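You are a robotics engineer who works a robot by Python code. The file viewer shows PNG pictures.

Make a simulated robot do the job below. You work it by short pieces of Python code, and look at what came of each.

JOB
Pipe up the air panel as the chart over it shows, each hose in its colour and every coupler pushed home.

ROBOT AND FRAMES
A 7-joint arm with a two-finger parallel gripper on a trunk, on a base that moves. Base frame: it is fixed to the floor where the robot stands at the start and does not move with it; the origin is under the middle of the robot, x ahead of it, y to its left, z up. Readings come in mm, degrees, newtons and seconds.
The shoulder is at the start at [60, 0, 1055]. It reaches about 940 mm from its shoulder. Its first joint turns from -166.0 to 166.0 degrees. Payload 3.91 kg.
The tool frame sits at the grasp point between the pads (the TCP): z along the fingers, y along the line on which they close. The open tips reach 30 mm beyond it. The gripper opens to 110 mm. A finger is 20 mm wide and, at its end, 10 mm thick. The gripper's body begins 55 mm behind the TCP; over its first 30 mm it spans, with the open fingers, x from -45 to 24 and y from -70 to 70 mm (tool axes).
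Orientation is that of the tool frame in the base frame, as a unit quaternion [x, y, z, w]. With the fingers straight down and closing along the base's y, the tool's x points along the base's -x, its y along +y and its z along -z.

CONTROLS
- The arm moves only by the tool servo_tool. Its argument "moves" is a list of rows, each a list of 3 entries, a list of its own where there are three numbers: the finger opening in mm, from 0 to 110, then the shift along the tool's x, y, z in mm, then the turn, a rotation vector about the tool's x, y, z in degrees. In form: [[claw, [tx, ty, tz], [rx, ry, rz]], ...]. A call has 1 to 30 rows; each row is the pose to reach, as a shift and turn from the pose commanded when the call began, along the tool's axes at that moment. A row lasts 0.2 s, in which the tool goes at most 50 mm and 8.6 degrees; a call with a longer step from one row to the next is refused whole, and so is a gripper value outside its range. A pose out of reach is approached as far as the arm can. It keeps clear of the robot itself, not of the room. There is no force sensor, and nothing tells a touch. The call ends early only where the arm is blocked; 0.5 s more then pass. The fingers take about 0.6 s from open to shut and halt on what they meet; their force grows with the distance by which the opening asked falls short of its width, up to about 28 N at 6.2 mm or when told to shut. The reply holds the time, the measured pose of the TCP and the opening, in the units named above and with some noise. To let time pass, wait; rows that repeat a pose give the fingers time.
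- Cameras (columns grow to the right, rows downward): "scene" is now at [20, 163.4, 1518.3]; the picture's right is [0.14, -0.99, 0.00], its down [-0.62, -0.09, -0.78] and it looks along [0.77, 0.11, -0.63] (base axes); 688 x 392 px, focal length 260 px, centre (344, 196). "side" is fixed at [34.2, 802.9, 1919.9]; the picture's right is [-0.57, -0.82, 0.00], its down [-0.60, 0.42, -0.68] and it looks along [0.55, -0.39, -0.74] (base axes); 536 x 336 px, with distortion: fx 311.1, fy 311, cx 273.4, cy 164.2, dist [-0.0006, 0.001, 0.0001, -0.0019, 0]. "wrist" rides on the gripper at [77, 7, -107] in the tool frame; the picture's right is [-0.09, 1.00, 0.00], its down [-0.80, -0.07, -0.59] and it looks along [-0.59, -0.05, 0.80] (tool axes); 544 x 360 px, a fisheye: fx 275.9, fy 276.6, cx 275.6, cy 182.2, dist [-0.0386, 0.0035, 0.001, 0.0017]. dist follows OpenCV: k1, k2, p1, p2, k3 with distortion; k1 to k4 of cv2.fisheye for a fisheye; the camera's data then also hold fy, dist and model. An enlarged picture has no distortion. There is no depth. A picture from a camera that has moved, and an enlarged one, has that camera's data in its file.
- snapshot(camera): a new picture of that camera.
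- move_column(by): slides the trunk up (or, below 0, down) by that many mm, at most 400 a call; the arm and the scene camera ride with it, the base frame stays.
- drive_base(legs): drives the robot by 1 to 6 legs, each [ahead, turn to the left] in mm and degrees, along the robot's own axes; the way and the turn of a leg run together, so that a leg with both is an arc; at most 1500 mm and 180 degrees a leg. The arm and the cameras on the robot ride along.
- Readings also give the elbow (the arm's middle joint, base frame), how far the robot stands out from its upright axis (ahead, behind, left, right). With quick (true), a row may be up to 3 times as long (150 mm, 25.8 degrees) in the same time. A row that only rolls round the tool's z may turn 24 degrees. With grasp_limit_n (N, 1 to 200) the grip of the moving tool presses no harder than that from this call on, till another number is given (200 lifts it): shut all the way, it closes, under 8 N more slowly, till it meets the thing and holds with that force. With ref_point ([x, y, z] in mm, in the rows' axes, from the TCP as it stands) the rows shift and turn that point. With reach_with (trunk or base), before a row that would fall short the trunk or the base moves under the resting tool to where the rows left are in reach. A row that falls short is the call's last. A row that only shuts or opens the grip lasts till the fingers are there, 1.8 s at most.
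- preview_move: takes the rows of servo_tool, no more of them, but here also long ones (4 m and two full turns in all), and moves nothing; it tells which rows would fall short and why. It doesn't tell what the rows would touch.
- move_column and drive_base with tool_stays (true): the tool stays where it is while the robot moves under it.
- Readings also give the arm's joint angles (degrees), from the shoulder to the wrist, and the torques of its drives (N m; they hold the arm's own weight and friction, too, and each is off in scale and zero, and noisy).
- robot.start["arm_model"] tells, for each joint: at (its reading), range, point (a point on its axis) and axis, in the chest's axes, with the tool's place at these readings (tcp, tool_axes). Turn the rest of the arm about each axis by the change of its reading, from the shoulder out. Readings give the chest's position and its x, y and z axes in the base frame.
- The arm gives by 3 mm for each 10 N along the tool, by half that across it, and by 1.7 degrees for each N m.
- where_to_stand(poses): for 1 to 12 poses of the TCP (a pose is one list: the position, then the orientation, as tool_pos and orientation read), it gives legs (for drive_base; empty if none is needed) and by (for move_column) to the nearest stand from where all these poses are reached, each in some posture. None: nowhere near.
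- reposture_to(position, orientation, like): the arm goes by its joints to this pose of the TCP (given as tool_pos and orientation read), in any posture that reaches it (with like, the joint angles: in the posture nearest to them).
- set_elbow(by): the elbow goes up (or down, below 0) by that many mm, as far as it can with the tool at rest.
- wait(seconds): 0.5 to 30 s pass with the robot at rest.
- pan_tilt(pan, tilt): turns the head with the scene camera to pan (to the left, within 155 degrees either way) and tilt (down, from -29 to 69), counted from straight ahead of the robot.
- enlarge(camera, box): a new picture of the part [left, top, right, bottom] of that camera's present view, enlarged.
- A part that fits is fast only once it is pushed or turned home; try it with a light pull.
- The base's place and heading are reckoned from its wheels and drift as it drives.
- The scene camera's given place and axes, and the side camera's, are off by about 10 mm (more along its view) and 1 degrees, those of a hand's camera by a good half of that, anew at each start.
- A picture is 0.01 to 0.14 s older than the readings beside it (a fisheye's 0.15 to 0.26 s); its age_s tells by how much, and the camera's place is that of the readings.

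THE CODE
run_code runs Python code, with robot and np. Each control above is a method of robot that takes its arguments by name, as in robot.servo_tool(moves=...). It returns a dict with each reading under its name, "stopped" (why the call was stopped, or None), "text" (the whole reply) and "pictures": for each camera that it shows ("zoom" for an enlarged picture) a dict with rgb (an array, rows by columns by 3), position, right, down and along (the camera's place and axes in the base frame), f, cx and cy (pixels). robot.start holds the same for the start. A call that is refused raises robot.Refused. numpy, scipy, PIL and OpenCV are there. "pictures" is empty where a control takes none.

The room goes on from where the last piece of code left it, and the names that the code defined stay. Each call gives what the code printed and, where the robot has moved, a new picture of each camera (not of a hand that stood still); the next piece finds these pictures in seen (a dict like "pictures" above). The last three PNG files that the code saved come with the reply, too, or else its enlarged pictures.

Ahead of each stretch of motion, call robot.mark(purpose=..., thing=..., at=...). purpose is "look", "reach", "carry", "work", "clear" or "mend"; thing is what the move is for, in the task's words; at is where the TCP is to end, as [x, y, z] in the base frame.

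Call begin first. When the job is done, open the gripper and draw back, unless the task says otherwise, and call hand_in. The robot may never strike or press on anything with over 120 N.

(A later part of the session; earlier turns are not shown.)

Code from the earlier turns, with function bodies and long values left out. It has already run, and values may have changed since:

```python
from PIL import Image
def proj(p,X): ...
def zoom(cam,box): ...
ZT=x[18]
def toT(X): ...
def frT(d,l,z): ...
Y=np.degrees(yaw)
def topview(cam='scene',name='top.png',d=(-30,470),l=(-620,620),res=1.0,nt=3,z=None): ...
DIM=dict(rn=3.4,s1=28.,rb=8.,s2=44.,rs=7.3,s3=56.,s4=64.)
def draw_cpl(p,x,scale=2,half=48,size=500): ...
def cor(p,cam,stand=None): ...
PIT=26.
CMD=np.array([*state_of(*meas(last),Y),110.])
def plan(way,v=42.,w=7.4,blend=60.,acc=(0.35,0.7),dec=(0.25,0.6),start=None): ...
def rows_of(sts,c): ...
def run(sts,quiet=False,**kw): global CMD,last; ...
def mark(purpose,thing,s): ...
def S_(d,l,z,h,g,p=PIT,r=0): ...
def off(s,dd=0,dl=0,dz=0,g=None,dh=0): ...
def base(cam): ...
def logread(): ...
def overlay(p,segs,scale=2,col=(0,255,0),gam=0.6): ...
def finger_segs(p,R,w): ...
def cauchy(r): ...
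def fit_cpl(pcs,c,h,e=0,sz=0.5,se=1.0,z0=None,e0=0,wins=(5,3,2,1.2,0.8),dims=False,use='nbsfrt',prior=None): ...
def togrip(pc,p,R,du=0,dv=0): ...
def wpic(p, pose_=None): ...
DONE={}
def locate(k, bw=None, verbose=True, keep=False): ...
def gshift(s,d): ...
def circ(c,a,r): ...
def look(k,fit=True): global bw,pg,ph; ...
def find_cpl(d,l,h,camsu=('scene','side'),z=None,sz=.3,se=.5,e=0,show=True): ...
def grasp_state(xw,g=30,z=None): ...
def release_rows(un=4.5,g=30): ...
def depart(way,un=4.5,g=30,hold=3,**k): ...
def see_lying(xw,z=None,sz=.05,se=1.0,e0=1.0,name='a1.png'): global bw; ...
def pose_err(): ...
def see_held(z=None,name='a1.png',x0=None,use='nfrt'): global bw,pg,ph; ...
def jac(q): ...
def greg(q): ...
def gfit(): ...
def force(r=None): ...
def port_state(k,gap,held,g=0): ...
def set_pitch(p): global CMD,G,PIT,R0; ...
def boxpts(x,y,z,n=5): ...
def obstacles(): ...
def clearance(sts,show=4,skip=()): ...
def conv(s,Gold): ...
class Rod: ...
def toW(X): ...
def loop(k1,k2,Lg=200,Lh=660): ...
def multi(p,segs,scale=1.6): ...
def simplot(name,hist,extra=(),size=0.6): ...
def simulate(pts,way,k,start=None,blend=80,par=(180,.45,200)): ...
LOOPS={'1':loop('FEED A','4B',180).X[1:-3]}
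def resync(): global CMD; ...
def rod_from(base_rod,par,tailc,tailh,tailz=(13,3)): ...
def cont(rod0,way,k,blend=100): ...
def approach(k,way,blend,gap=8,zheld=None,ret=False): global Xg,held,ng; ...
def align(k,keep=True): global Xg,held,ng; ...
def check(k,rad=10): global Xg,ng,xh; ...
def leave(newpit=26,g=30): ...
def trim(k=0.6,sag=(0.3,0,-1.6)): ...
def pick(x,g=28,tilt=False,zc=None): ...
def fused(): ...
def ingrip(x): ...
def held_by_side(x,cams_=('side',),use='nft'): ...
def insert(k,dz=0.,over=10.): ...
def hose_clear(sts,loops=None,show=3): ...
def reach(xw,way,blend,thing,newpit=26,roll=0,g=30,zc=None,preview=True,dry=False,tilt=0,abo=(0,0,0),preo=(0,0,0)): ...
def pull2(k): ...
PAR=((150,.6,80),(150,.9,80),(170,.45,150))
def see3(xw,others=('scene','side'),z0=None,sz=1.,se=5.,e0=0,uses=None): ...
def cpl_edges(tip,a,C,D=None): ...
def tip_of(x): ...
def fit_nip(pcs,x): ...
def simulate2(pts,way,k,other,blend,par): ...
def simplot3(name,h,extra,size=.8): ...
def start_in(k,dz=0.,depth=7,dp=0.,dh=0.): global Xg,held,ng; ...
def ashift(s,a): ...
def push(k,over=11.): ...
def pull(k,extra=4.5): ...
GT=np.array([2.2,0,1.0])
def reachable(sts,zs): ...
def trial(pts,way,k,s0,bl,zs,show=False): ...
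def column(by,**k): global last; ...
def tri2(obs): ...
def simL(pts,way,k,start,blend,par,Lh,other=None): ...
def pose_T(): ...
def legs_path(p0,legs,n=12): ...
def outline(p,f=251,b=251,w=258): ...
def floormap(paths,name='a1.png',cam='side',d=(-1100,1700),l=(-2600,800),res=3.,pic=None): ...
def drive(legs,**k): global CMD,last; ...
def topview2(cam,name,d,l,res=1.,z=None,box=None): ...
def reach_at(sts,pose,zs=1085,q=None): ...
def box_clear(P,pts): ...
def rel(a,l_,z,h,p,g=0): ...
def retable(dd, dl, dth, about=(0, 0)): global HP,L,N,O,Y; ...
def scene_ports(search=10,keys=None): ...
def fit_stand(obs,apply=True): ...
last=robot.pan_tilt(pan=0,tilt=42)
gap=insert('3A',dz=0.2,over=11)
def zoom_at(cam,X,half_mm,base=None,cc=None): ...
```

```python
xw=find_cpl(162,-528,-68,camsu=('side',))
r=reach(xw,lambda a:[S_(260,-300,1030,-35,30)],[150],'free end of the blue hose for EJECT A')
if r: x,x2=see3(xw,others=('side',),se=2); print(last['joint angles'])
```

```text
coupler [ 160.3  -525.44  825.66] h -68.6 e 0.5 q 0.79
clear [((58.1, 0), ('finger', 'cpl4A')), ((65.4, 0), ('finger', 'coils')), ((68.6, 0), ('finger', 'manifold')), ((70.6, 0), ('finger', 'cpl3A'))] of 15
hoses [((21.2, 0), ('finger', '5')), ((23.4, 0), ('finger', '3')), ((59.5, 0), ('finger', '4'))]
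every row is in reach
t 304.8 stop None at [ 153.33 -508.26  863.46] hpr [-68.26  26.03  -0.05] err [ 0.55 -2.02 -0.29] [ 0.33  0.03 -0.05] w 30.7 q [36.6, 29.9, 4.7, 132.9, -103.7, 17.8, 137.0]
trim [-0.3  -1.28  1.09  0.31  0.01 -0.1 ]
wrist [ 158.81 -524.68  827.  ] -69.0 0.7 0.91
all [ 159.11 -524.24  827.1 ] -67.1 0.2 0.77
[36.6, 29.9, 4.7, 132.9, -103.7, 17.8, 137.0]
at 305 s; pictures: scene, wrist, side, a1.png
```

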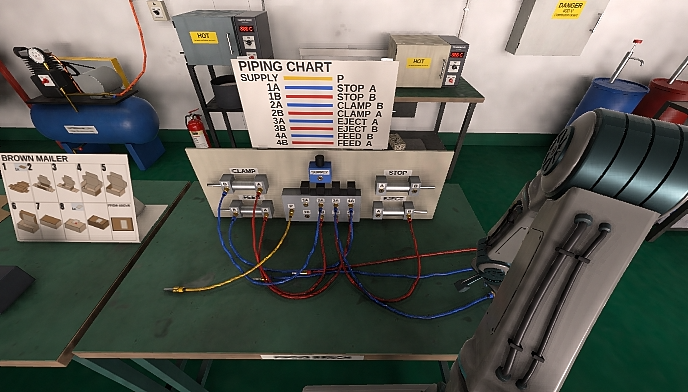

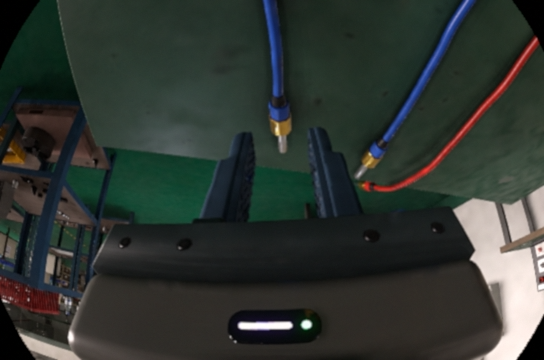

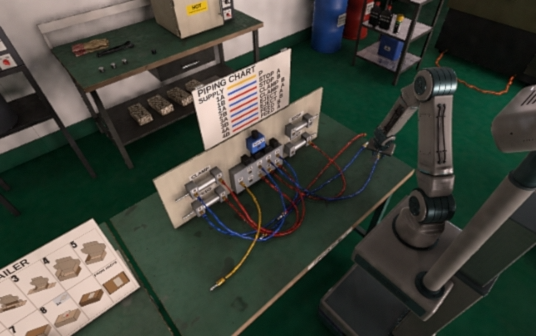

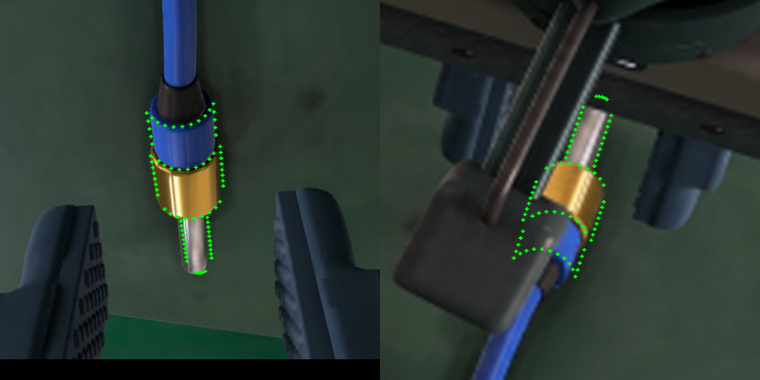

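```python
t=robot.preview_move(moves=rows_of([grasp_state(x,26)],CMD))['text']; print(t[:200])
if 'every row' in t:
    r=pick(x,g=26); held=see_held(z=min(ingrip(x)[2],1.6)); print(ingrip(x))
    pts=[(148,-497,7),(112,-410,3.3),(90,-300,3.3),(130,-190,6),(210,-110,20),(300,-60,80),(395,-52,107)]
    WAY=[S_(170,-510,885,-62,0,27),S_(290,-260,940,-10,0,26)]; BL=[40,100]
    HS=[]
    for par in PAR:
        h,sts=simL(pts,WAY,'EJECT A',CMD,BL+[20],par,660,other='3A'); HS.append(h); print('min d',min(X[:,0].min() for X in h))
    hose_clear(sts); clearance(sts[:-2],3); print(reach_at(sts[::2],pose_T(),q=np.array(last['joint angles'])))
    simplot('a2.png',HS,extra=list(LOOPS.values()))
```

```text
every row is in reach
t 307.0 stop None at [ 159.61 -522.94  825.5 ] hpr [-69.26  26.16  -0.01] err [ 1.63 -0.7   0.2 ] [-0.3   0.16 -0.01] w 13.5 q [40.5, 37.0, 7.6, 129.8, -114.2, 20.9, 146.4]
held [ 1.89 -0.06  0.87 -0.1   1.23] 0.98 tip [37.18 -0.12  1.63]
[ 1.6  -0.38  0.87]
16 tail (array([417., -52., 107.]), 0)
min d 70.3552109506983
16 tail (array([417., -52., 107.]), 0)
min d 65.15875156663493
16 tail (array([417., -52., 107.]), 0)
min d 75.45365879856145
hoses [((31.7, 15), ('body', '3')), ((67.6, 6), ('finger', '4')), ((68.8, 12), ('finger', '3'))]
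clear [((40.2, 13), ('finger', 'blkEJECT A')), ((44.7, 13), ('finger', 'barrelEJECT B')), ((45.1, 13), ('bulge', 'blkSTOP A'))] of 14
[[  34.   35.    0.  130. -115.   16.  148.    0.]
 [  30.   26.   -0.  133. -103.   13.  129.    0.]
 [  22.   23.    0.  134. -102.   10.  122.    0.]
 [  15.   21.    0.  134.  -89.    7.  103.    0.]
 [   8.   21.    0.  130.  -56.    5.   64.    0.]
 [   2.   28.    1.  123.  -30.    4.   34.    0.]
 [  -1.   36.    0.  113.  -15.    5.   16.    0.]
 [  -1.   39.    0.  107.   -7.    8.    9.    0.]]
at 307 s; pictures: scene, wrist, side, a1.png, a2.png
```

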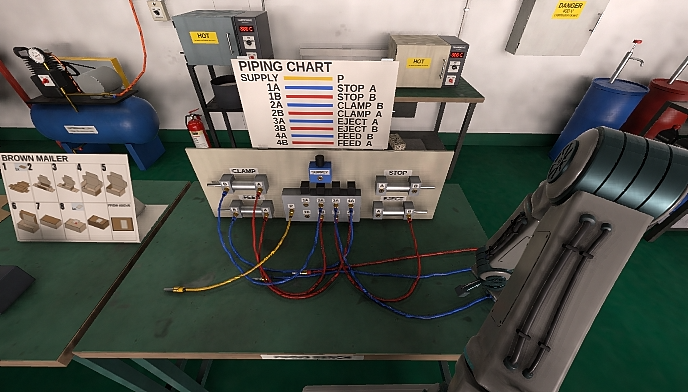

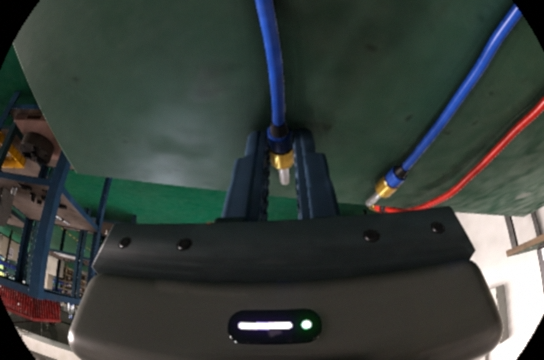

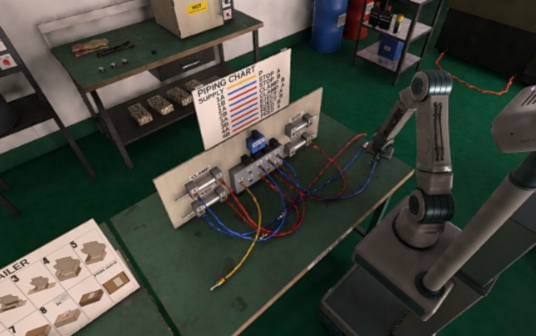

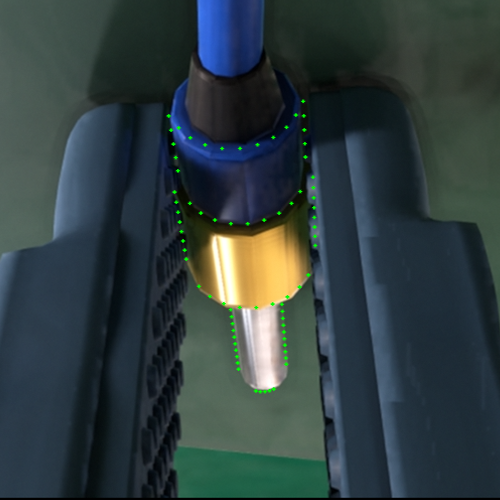

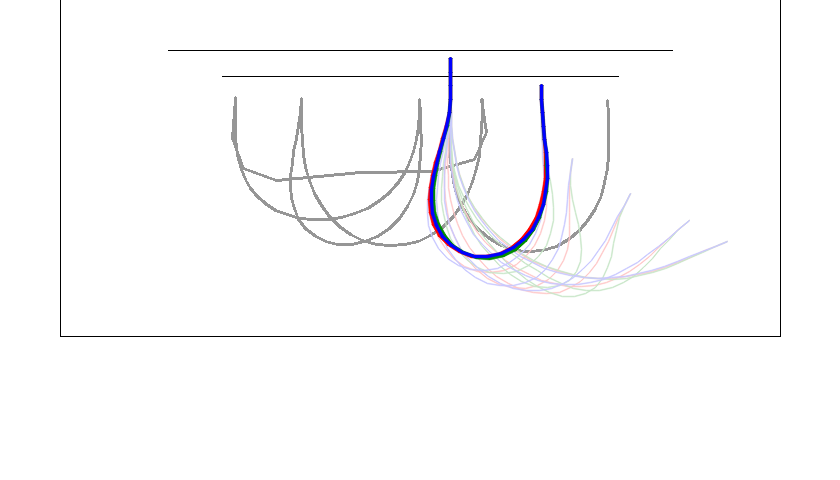

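```python
WAY=[S_(172,-512,895,-62,0,23),S_(295,-265,965,-12,0,19)]; BL=[40,100]
pre=port_state('EJECT A',8,held); sts=plan(WAY+[off(pre,-25,0,4),pre],blend=BL+[20]); hose_clear(sts); clearance(sts,3); print(reach_at(sts[::2],pose_T(),q=np.array(last['joint angles'])))
t=robot.preview_move(moves=rows_of(list(sts),CMD))['text']; print(t[:200])
if 'every row' in t:
    mark('carry','blue hose to port EJECT A',pre); approach('EJECT A',WAY,BL)
```

```text
hoses [((35.7, 13), ('body', '3')), ((68.6, 12), ('finger', '3')), ((75.1, 13), ('finger', '1'))]
clear [((40.1, 13), ('finger', 'blkEJECT A')), ((44.1, 13), ('body', 'cpl4A')), ((44.6, 13), ('finger', 'barrelEJECT B'))] of 14
[[  34.   35.    0.  130. -112.   15.  145.    0.]
 [  32.   25.    0.  129.  -66.   12.   91.    0.]
 [  24.   21.    0.  130.  -43.   12.   63.    0.]
 [  16.   19.    0.  128.  -24.   14.   38.    0.]
 [   7.   20.    0.  124.  -12.   17.   21.    0.]
 [   1.   28.    0.  119.  -11.   10.   15.    0.]
 [  -1.   36.    0.  113.  -12.    5.   14.    0.]]
every row is in reach
clear [((40.7, 12), ('finger', 'blkEJECT A')), ((45.2, 12), ('finger', 'barrelEJECT B')), ((45.3, 12), ('body', 'cpl4A'))] of 13
t 310.5 stop None at [ 383.9  -202.85  877.46] hpr [-0.47 26.01 -0.22] err [-0.95 -0.27 -0.65] [-0.18  0.01 -0.22] w 13.5 q [20.2, 40.1, 27.3, 111.9, -76.5, 17.0, 70.2]
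held [ 1.86  0.09  0.87 -0.1   1.41] 0.98 tip [37.14  0.03  1.74]
ports [] corr [0. 0. 0. 0. 0. 0.] port in grip [46.48  0.58  0.45] axis h,e [ 0.17 -0.06]
port - tip [ 9.33  0.55 -1.3 ] perr [-0.66 -0.34  0.13]
at 311 s; pictures: scene, wrist, side, a1.png
```

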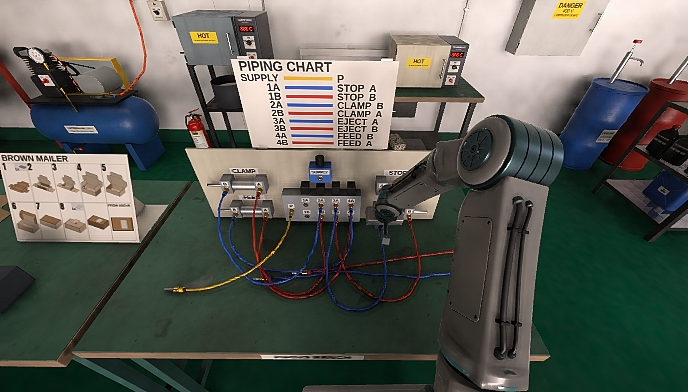

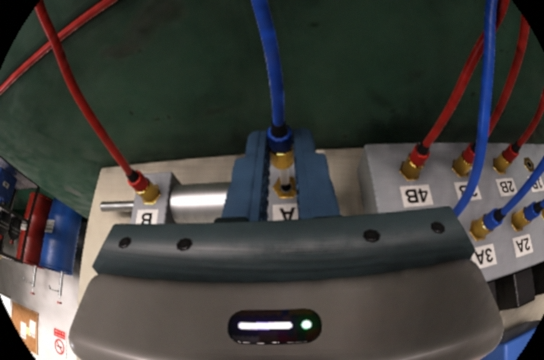

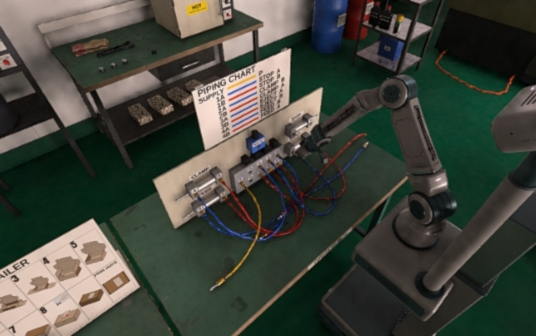

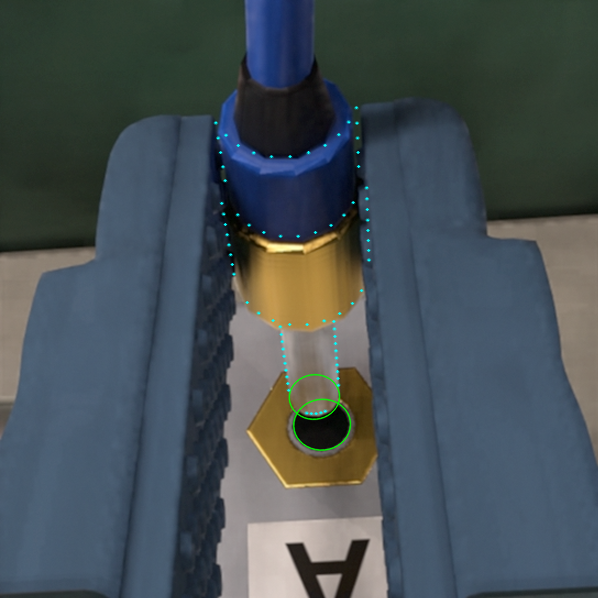

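```python
gap=insert('EJECT A',dz=0.45,over=11)
if -3.5<gap<1.5: pull2('EJECT A')
```

```text
t 313.0 stop None at [ 422.58 -202.41  878.11] hpr [-0.47 24.84 -0.19] err [-11.4   -0.14   0.85] [-0.18 -1.16 -0.19] w 13.5 q [23.1, 46.1, 33.2, 102.4, -67.1, 24.1, 57.0]
held [ 1.31  0.08  0.87 -0.18  2.93] 0.95 tip [36.56 -0.03  2.68]
ports [] corr [0. 0. 0. 0. 0. 0.] port in grip [ 7.55 -0.2   0.42] axis h,e [0.14 1.17]
perr [-10.88  -0.14   1.21] F [-26.28   0.47   5.47]
port x - collar front 0.2386600264905967
t 314.1 stop None at [ 423.75 -202.45  878.07] hpr [-0.42 26.38 -0.01] err [ 5.66 -0.26  0.81] [-0.13  0.38 -0.01] w 13.5 q [21.5, 44.4, 30.2, 104.5, -70.5, 20.5, 61.6]
held [ 1.37  0.02  0.87 -0.38  2.49] 0.97 tip [36.63 -0.22  2.41]
ports [] corr [0. 0. 0. 0. 0. 0.] port in grip [7.2  0.28 1.62] axis h,e [ 0.14 -0.43]
perr [ 5.36 -0.7  -0.2 ] F [12.94  1.14 -0.27]
moved out -0.3454414243327335
at 314 s; pictures: scene, wrist, side, a1.png
```

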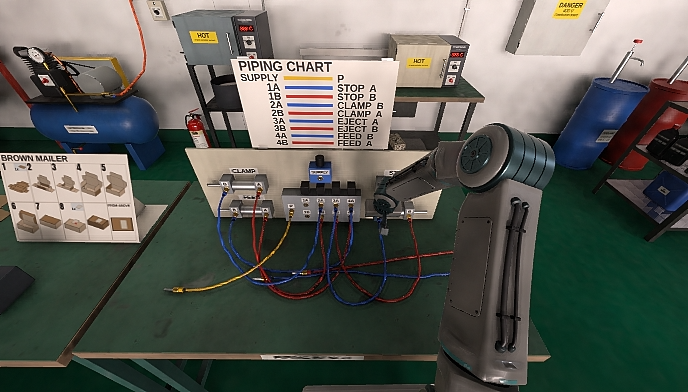

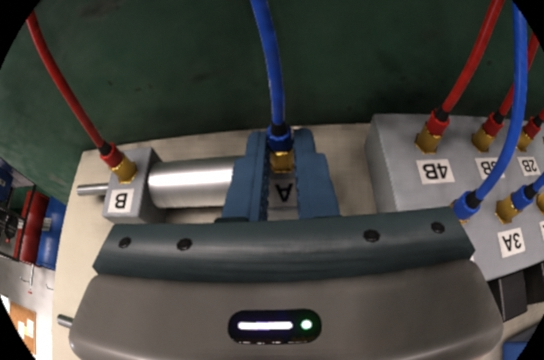

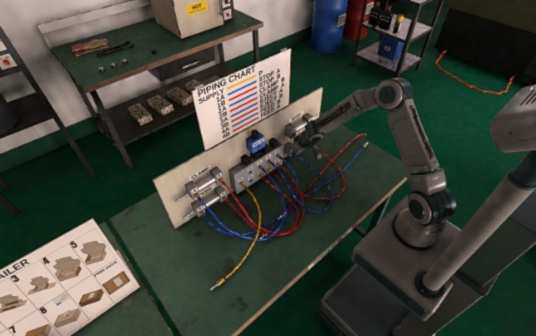

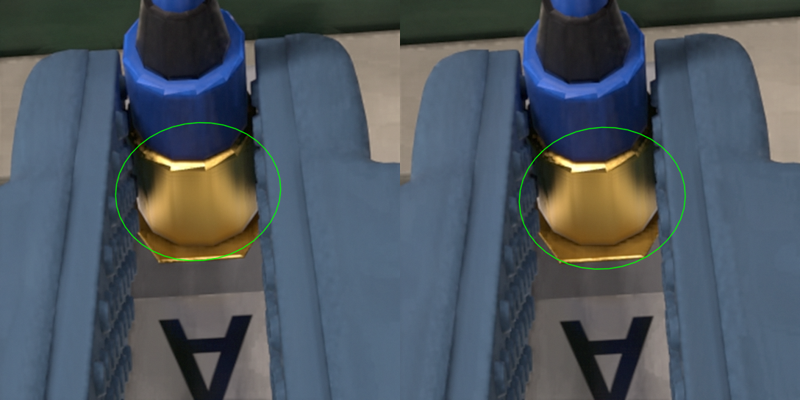

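```python
DONE['EJECT A']=1
rod=loop('3A','EJECT A',150); LOOPS['6']=rod.X.copy()
xr=np.array([*frT(319.1,-644,799.7),Y-86,-33])
pz=cor(zoom_at('side',xr[:3],50),'side')
Image.fromarray(draw_cpl(pz,xr,size=500,half=45)).save('a1.png')
topview2('side','a2.png',(-30,470),(-700,300),res=0.8,z=ZT+6)
```

```text
at 314 s; pictures: a1.png, a2.png
```

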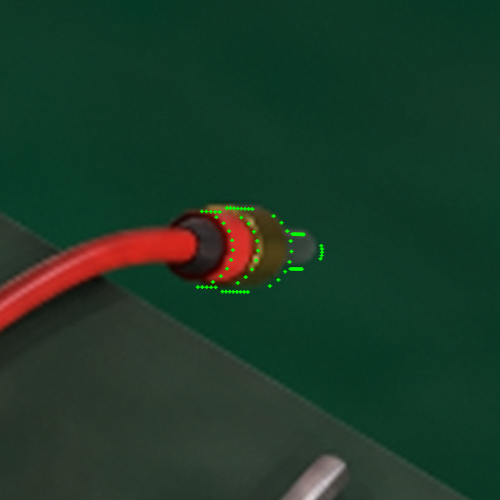

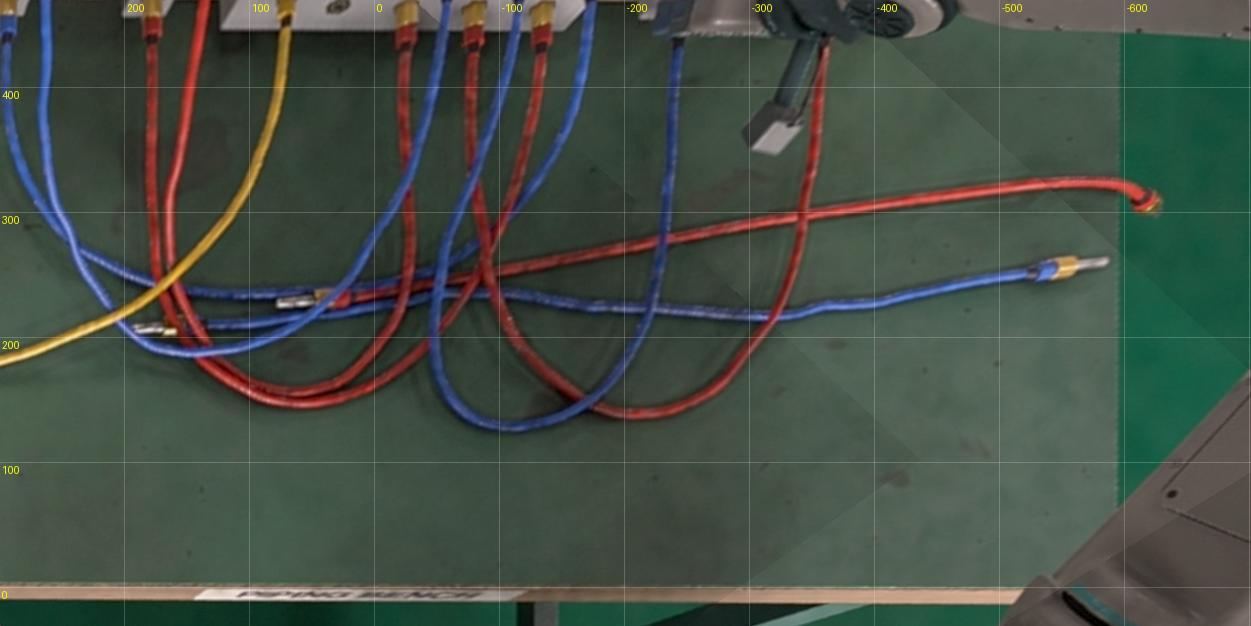

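```python
r=reach(xr,lambda a:[S_(300,-430,1010,-45,30,12)],[150],'red hose for 1B - STOP B',g=30,zc=799.7,tilt=-33)
if r:
    x,x2=see3(xr,others=('side',),z0=799.7,sz=4,se=6,e0=-33); print(last['joint angles'])
    Image.fromarray(base('scene')['rgb']).save('a2.png')
```

```text
clear [((54.7, 0), ('body', 'blkSTOP A')), ((55.5, 0), ('bulge', 'barrelSTOP B')), ((56.3, 0), ('bulge', 'blkSTOP B')), ((58.2, 0), ('bulge', 'blkSTOP A'))] of 15
hoses [((2.8, 0), ('finger', '6')), ((41.6, 0), ('body', '3')), ((65.6, 0), ('finger', '3'))]
every row is in reach
t 318.6 stop None at [ 318.27 -646.5   840.51] hpr [-85.93  -6.9    0.05] err [-1.02  0.22 -1.24] [0.07 0.1  0.05] w 30.6 q [54.3, 68.1, 29.3, 53.5, -23.9, 68.4, 55.6]
trim [-0.84 -0.08  0.12  0.08  0.14 -0.05]
wrist [ 321.82 -639.83  799.7 ] -96.5 -38.5 0.75
all [ 322.96 -638.46  802.91] -98.7 -41.8 0.75
[54.3, 68.1, 29.3, 53.5, -23.9, 68.4, 55.6]
at 319 s; pictures: scene, wrist, side, a1.png, a2.png
```

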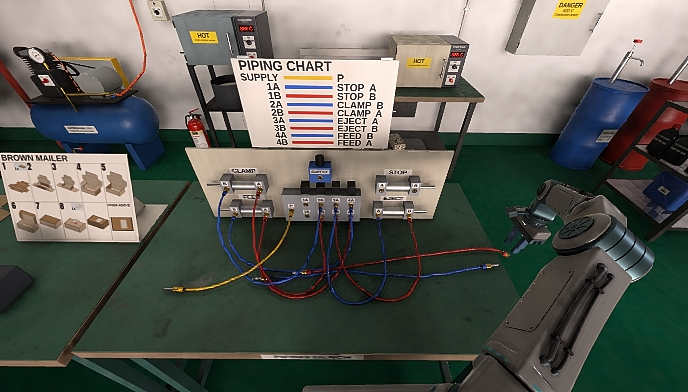

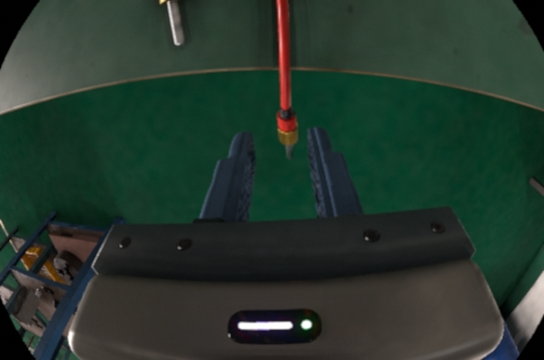

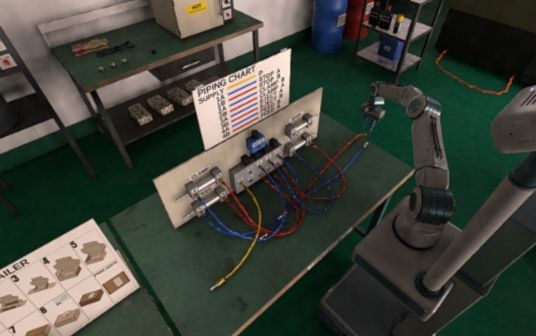

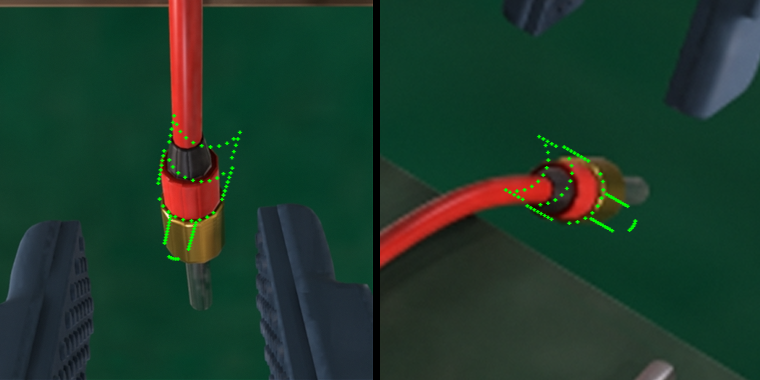

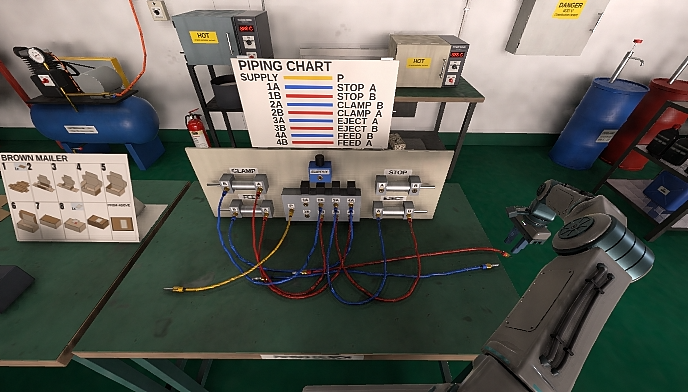

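```python
bw=logread(); ctr=xr[:3]+np.array([0,0,-4.])
pcs=[cor(wpic(zoom_at('wrist',ctr,42,wpic(bw))),'wrist'),cor(zoom_at('scene',ctr,42),'scene'),cor(zoom_at('side',ctr,42),'side')]
for i,p in enumerate(pcs):
    im=(255*(np.array(p['rgb'])/255.)**.7).astype(np.uint8); print(im.shape); Image.fromarray(im).resize((im.shape[1]*2,im.shape[0]*2),Image.LANCZOS).save('a%d.png'%(i+1))
```

```text
(544, 544, 3)
(392, 688, 3)
(332, 536, 3)
at 319 s; pictures: a1.png, a2.png, a3.png
```

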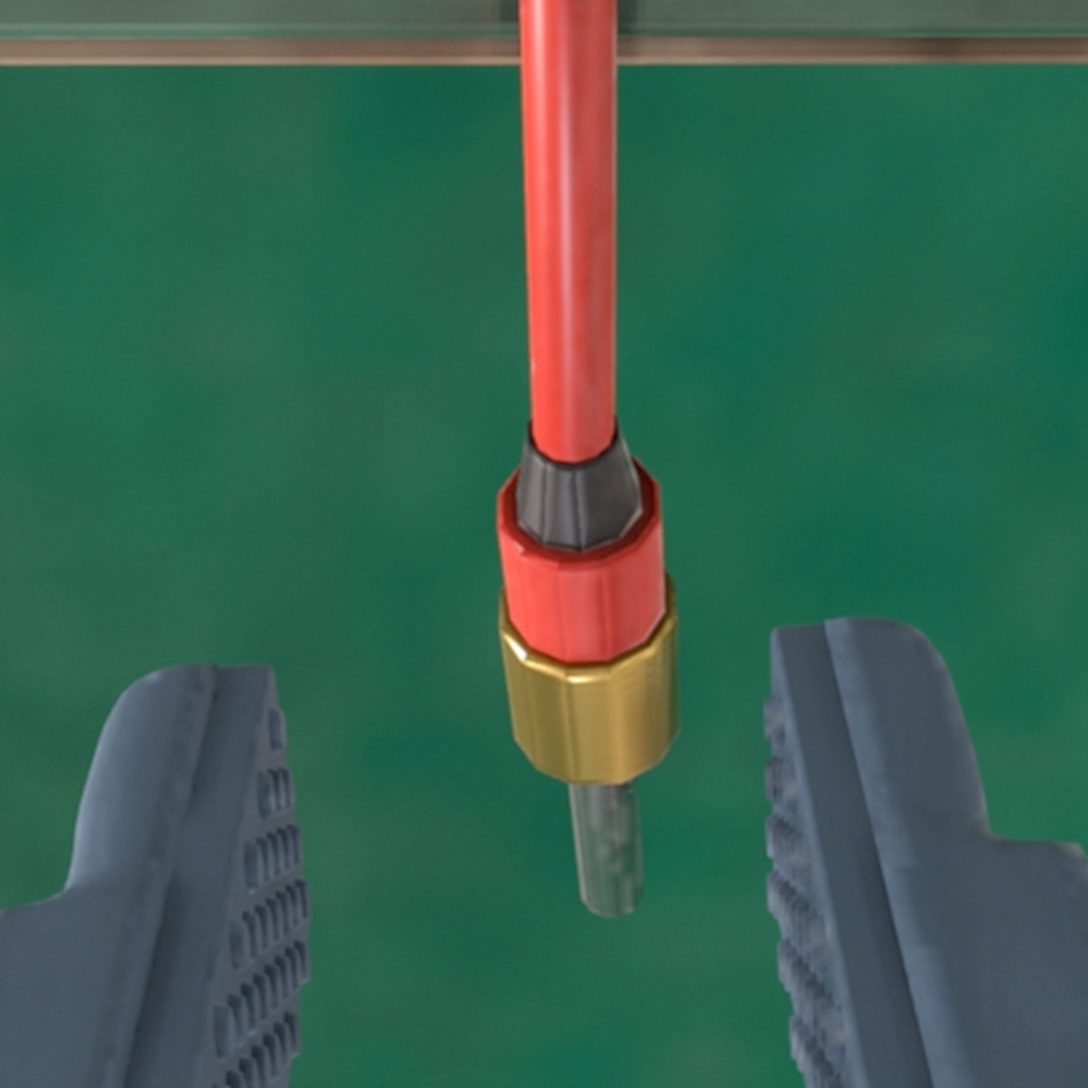

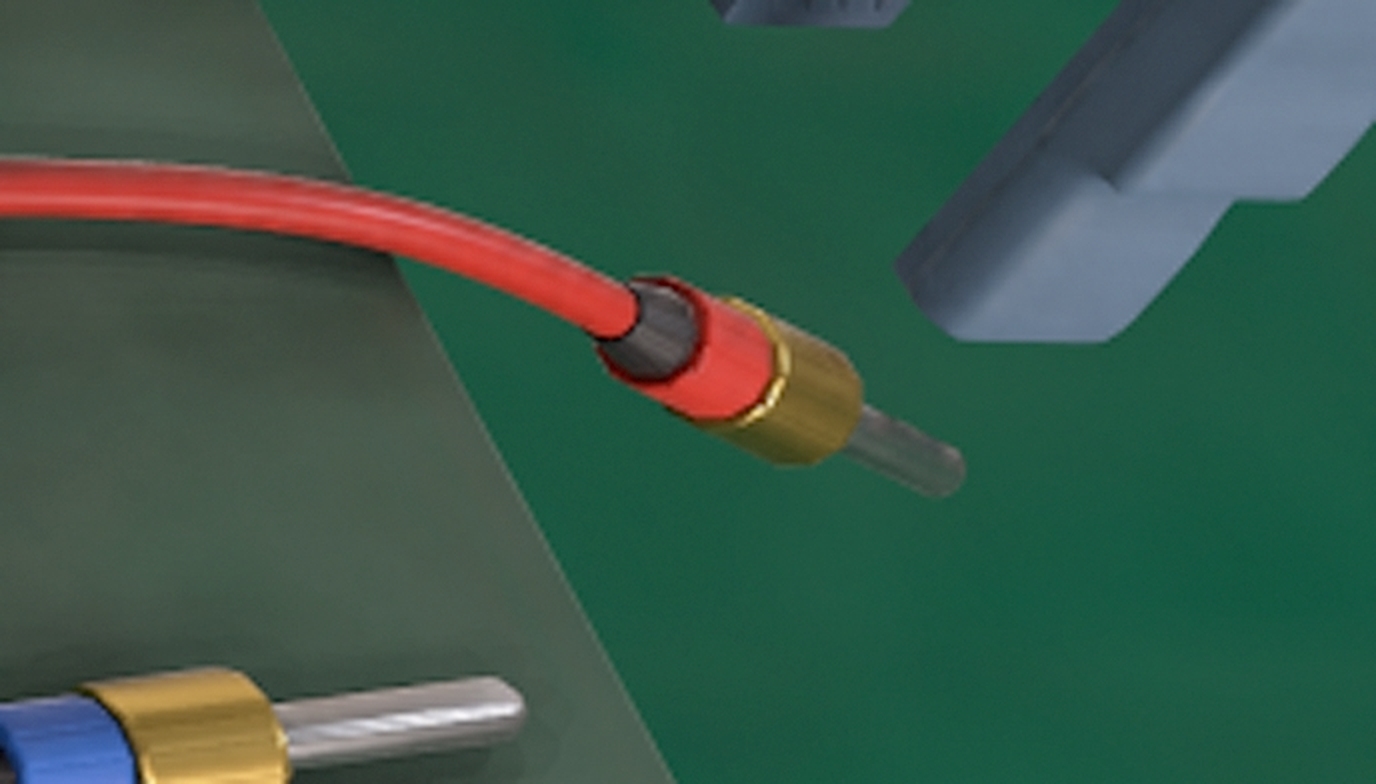

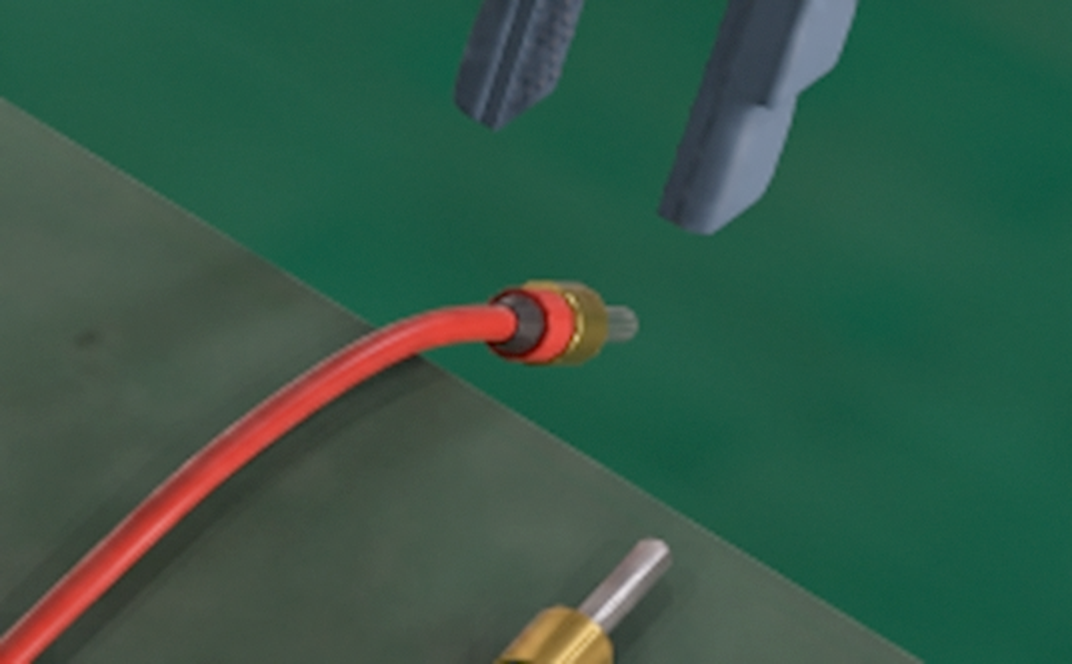

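```python
A,ea=tri2([(pcs[0],580/2,500/2),(pcs[1],652/2,332/2),(pcs[2],519/2,324/2)])
B,eb=tri2([(pcs[0],611/2,897/2),(pcs[1],943/2,472/2),(pcs[2],622/2,324/2)])
v=B-A; print(toT(A),ea,toT(B),eb,np.linalg.norm(v)); v/=np.linalg.norm(v); h0=np.degrees(np.arctan2(v[1],v[0])); e0=np.degrees(np.arcsin(v[2])); print(h0-Y,e0,DIM)
x0=B-35*v
x,q=fit_cpl(pcs,x0,h0,e0,sz=4,se=6,e0=e0,wins=(2.5,2,1.2,.8),use=['nbsfrt','nbsfrt','bfr']); print(toT(x[:3]),x[3]-Y,x[4],q)
Image.fromarray(np.hstack([draw_cpl(p,x,size=420,half=38) for p in pcs])).save('a1.png')
```

```text
[ 321.99 -634.7   803.75] [0.2, 0.3, 0.3] [ 326.39 -682.24  772.75] [0.4, 0.4, 0.7] 56.921635624046246
-84.72077742272246 -33.00116337437405 {'rn': 3.15, 's1': 30.0, 'rb': 7.45, 's2': 46.0, 'rs': 6.72, 's3': 58.5, 's4': 64.0}
[ 323.49 -653.03  791.79] -85.06028353304234 -33.106995838830045 0.8464730290456431
at 319 s; pictures: a1.png
```

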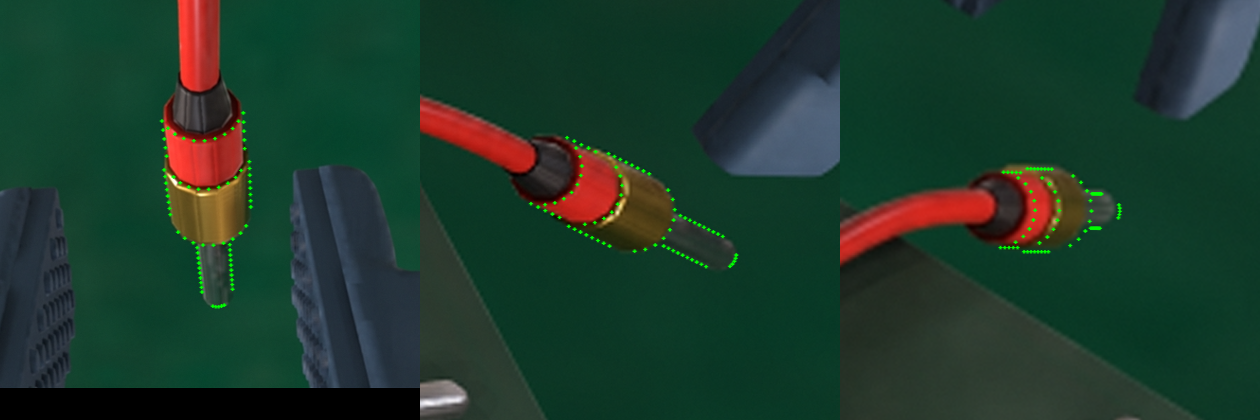

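```python
s=np.array([*x[:3],x[3],PIT+x[4],0,28]); t=robot.preview_move(moves=rows_of([gshift(s,-GT)],CMD))['text']; print(t[:200])
if 'every row' in t:
    r=pick(x,g=28,tilt=True); print(ingrip(x)); held=see_held(z=min(ingrip(x)[2],1.6))
```

```text
every row is in reach
t 320.8 stop None at [ 323.24 -650.93  790.01] hpr [-85.35  -7.08  -0.07] err [-0.15 -0.29 -1.45] [-0.29  0.03 -0.07] w 13.7 q [53.0, 73.8, 27.9, 49.5, -24.1, 66.4, 54.0]
[1.29 0.58 2.3 ]
held [ 1.83 -0.03  1.6  -0.41  0.38] 0.92 tip [37.13 -0.28  1.84]
at 321 s; pictures: scene, wrist, side, a1.png
```

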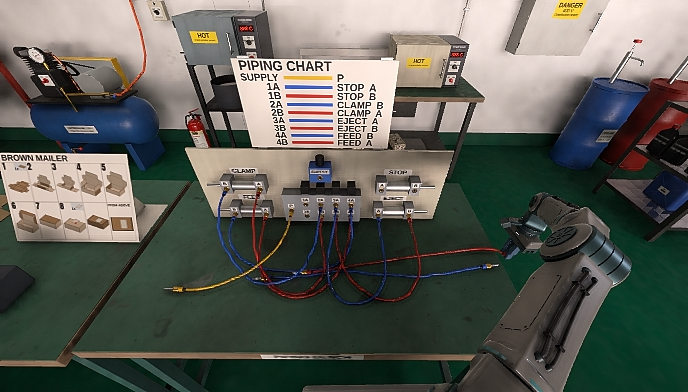

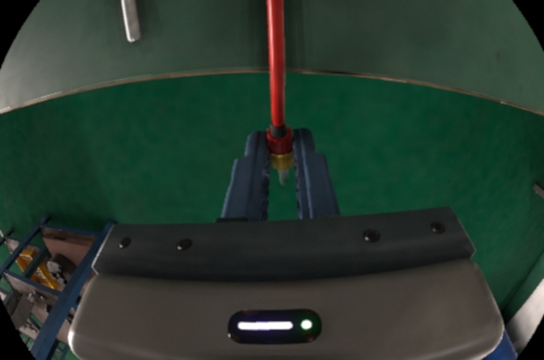

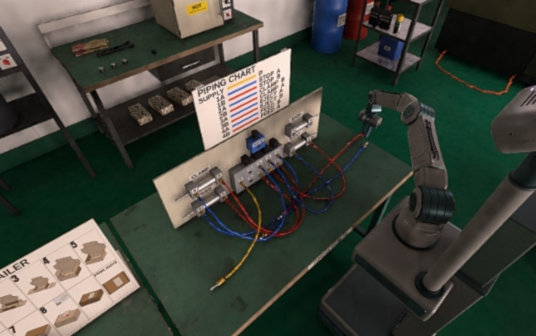

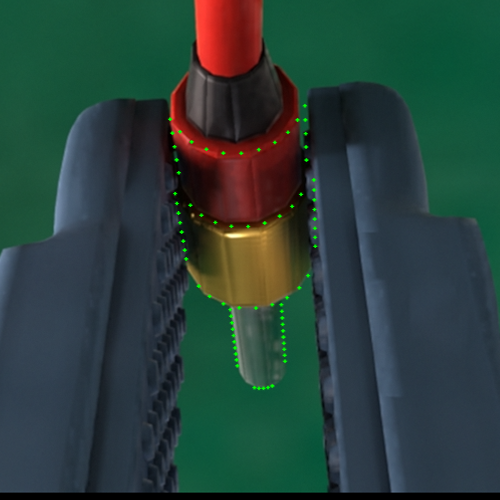

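```python
xx=held_by_side(x,cams_=('scene',),use='nft')
ptsR=[(321,-628,-12),(320,-590,3.3),(298,-340,3.3),(252,-90,3.3),(234,5,7)]
WAYR=[S_(323,-668,860,-86,0,18),S_(322,-740,1070,-86,0,56),S_(330,-590,1600,-65,0,80),S_(228,-510,1575,-35,0,68),S_(295,-200,1230,-3,0,45),S_(345,35,975,0,0,28)]; BLR=[40,120,40,60,150,60]
HS=[]
for par in PAR:
    h,sts=simL(ptsR,WAYR,'1B',CMD,BLR+[20],par,660); HS.append(h)
print(reach_at(sts[::3],pose_T(),q=np.array(last['joint angles'])))
for X,s in zip(HS[0][::2],sts[::2]): print(toT(s[:3]).round(0),'tail',X[-3].round(0),X[-1].round(0),'min d',X[:,0].min().round(0))
hose_clear(sts); clearance(sts[:-2],3); print(robot.preview_move(moves=rows_of(list(sts[::2]),CMD))['text'][:300])
simplot('a2.png',HS,extra=list(LOOPS.values())+[[(208,165),(238,-90),(218,-320),(257,-560)]])
```

```text
two-view [ 1.71 -0.22  1.77  0.04  0.  ] 0.97
51 tail (array([ 185., -436.,    7.]), -68)
51 tail (array([ 184., -433.,    7.]), -75)
51 tail (array([ 166., -433.,    7.]), -62)
[[ 42.  69.   0.  52.   3.  62.  43.   0.]
 [ 38.  57.  -0.  70. -16.  44.  60.   0.]
 [ 35.  47.  -0.  78. -47.  41.  85.   0.]
 [ 33.  38.  -0.  81. -68.  44.  97.   0.]
 [ 30.  28.   0.  81. -70.  47.  91.   0.]
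 [ 28.  20.   0.  76. -67.  49.  80.   0.]
 [ 25.  17.   0.  64. -62.  52.  65.   0.]
 [ 22.  18.   0.  45. -53.  56.  46.   0.]
 [ 30.  -1.  -0.  65. -19.  47.  18.   0.]
 [ 28. -12.  -0.  84.  -2.  44.   2.   0.]
 [ 17. -16.   0. 100.  -5.  39.   6.   0.]
 [  5. -14.   0. 111.  -9.  33.  12.   0.]
 [ -6.  -8.   0. 117. -18.  28.  25.   0.]
 [-17.   4.   0. 118. -30.  25.  44.   0.]
 [-25.  19.  -0. 112. -36.  24.  57.   0.]
 [-30.  35.  -0. 104. -38.  22.  64.   0.]
 [-29.  45.  -0.  96. -38.  21.  64.   0.]]
[ 323. -652.  798.] tail [226.  44.   7.] [218.  89.   9.] min d 218.0
[ 323. -661.  833.] tail [227.  43.   7.] [218.  87.   9.] min d 218.0
[ 323. -677.  886.] tail [231.  23.   7.] [223.  68.   9.] min d 223.0
[ 322. -704.  965.] tail [241. -24.   7.] [234.  21.   9.] min d 234.0
[ 322. -722. 1052.] tail [250. -80.   7.] [244. -35.   9.] min d 244.0
[ 323. -718. 1139.] tail [ 256. -127.    7.] [251. -82.   9.] min d 251.0
[ 324. -697. 1221.] tail [ 260. -168.    7.] [ 256. -123.   10.] min d 256.0
[ 326. -674. 1302.] tail [ 265. -207.    7.] [ 260. -161.    3.] min d 260.0
[ 327. -651. 1384.] tail [ 270. -258.   14.] [ 265. -214.    3.] min d 265.0
[ 328. -628. 1466.] tail [ 277. -317.   28.] [ 273. -279.    3.] min d 273.0
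[ 329. -605. 1547.] tail [ 290. -425.   44.] [ 287. -405.    3.] min d 287.0
[ 303. -569. 1593.] tail [ 275. -521.   71.] [ 276. -521.   25.] min d 272.0
[ 258. -531. 1580.] tail [ 213. -487.   61.] [ 214. -487.   16.] min d 211.0
[ 236. -475. 1536.] tail [ 179. -456.   43.] [ 194. -472.    3.] min d 138.0
[ 248. -417. 1472.] tail [ 178. -437.   26.] [ 194. -473.    3.] min d 132.0
[ 260. -360. 1408.] tail [ 183. -430.    9.] [ 194. -473.    3.] min d 144.0
[ 273. -303. 1345.] tail [ 183. -430.    6.] [ 193. -475.    7.] min d 144.0
[ 285. -246. 1282.] tail [ 183. -431.    7.] [ 192. -475.   10.] min d 142.0
[ 297. -189. 1219.] tail [ 183. -431.    7.] [ 192. -476.    9.] min d 137.0
[ 309. -133. 1157.] tail [ 184. -432.    7.] [ 192. -477.    9.] min d 132.0
[ 321.  -76. 1096.] tail [ 184. -432.    7.] [ 192. -477.    9.] min d 127.0
[ 333.  -20. 1035.] tail [ 184. -433.    7.] [ 192. -478.    9.] min d 122.0
[346.  29. 969.] tail [ 184. -434.    7.] [ 193. -478.    9.] min d 118.0
[360.  50. 890.] tail [ 185. -436.    7.] [ 193. -480.    9.] min d 109.0
[387.  53. 871.] tail [ 185. -436.    7.] [ 197. -480.    9.] min d 106.0
[426.  53. 871.] tail [ 185. -436.    7.] [ 201. -479.    9.] min d 112.0
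hoses [((12.1, 50), ('body', '5')), ((19.4, 45), ('finger', '5')), ((28.6, 49), ('finger', '2'))]
clear [((23.9, 48), ('finger', 'cplP')), ((28.1, 48), ('finger', 'cpl2B')), ((30.6, 48), ('finger', 'cpl2A'))] of 49
every row is in reach
at 321 s; pictures: scene, wrist, side, a1.png, a2.png
```

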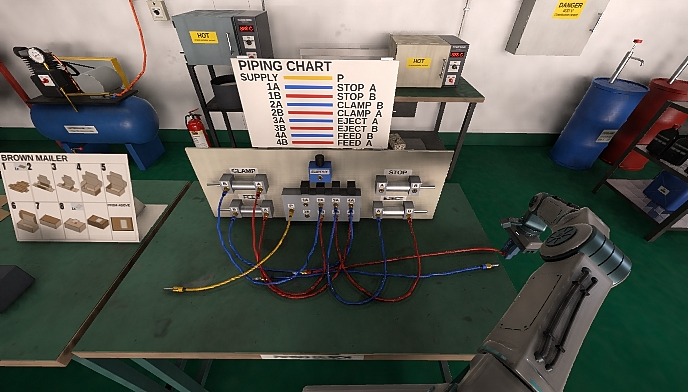

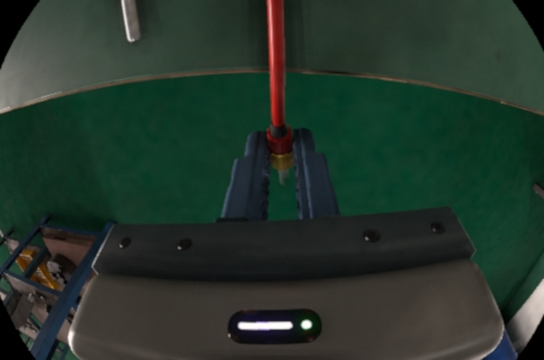

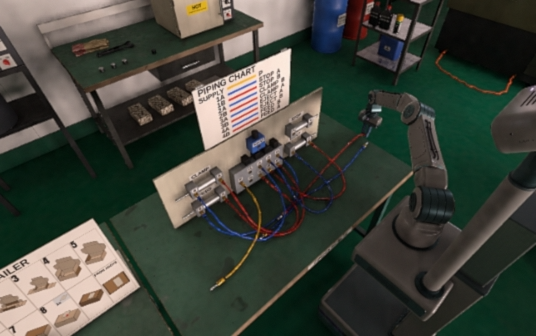

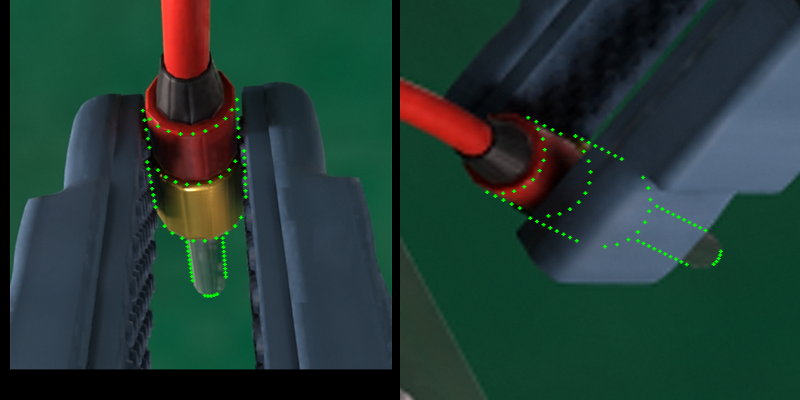

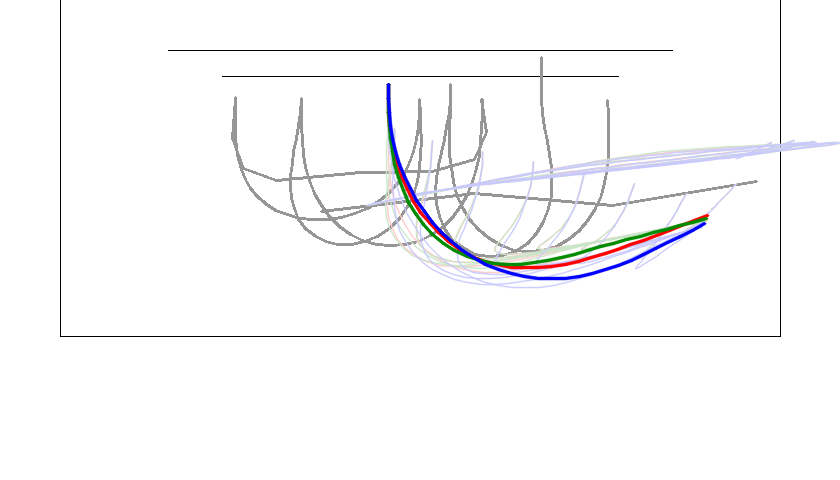

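```python
held=xx.copy(); held[1]=-0.05
mark('carry','red hose to port 1B',port_state('1B',8,held)); r=run(plan(WAYR[:3],blend=BLR[:2],v=40))
topview2('side','a2.png',(-30,470),(-700,300),res=0.8,z=ZT+6)
```

```text
t 326.0 stop None at [ 329.53 -588.86 1596.75] hpr [-65.06  79.77   0.04] err [-0.47  1.14 -3.25] [-0.06 -0.23  0.04] w 13.7 q [22.0, 21.1, 1.1, 38.6, -54.2, 58.8, 45.1]
at 327 s; pictures: scene, wrist, side, a2.png
```

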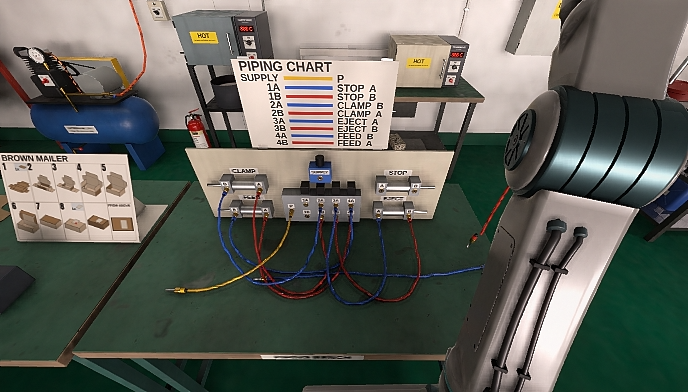

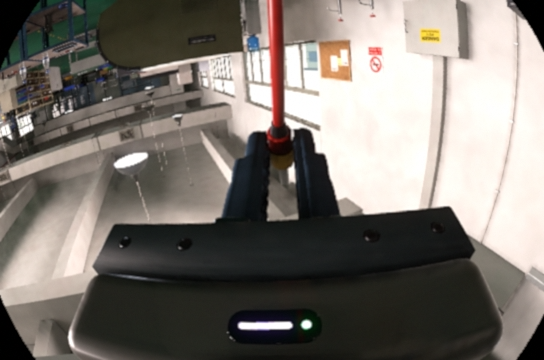

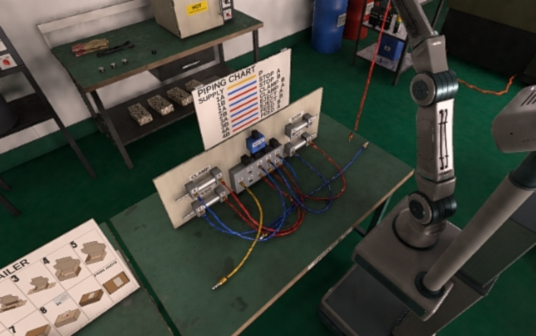

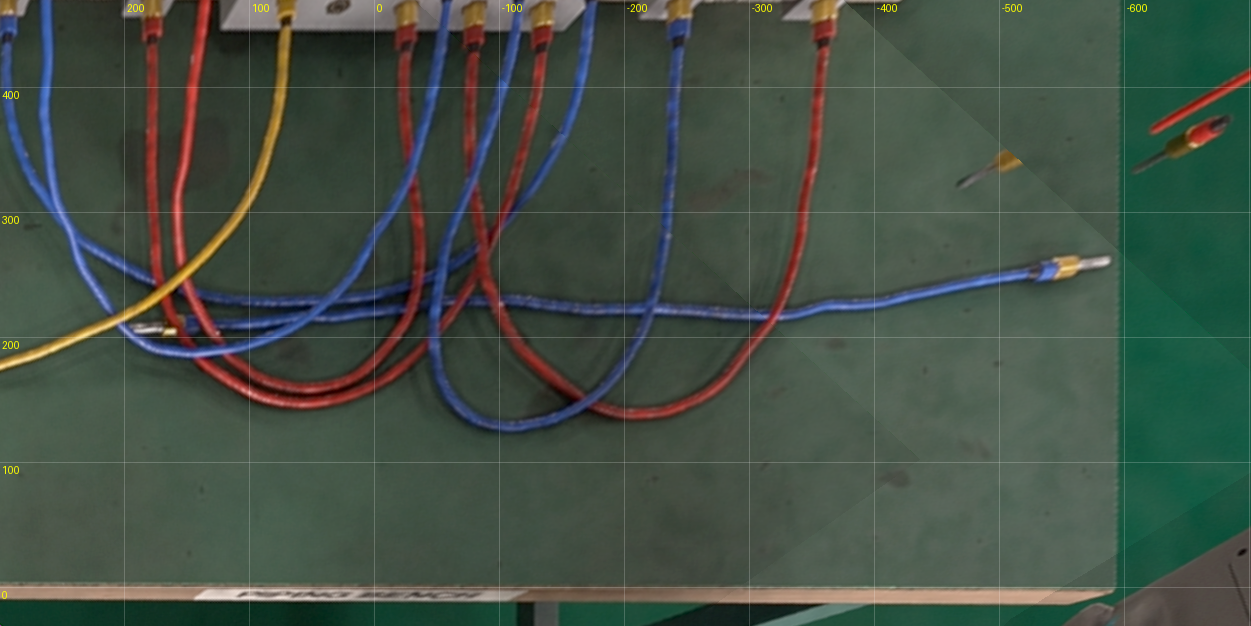

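```python
import time
ims=[]
for i in range(6):
    p=zoom('side',[325,110,385,160]); ims.append(np.array(Image.fromarray(p['rgb']).resize((268,166)))); time.sleep(.25)
Image.fromarray(np.vstack([np.hstack(ims[:3]),np.hstack(ims[3:])])).save('a1.png')
```

```text
at 332 s; pictures: a1.png
```

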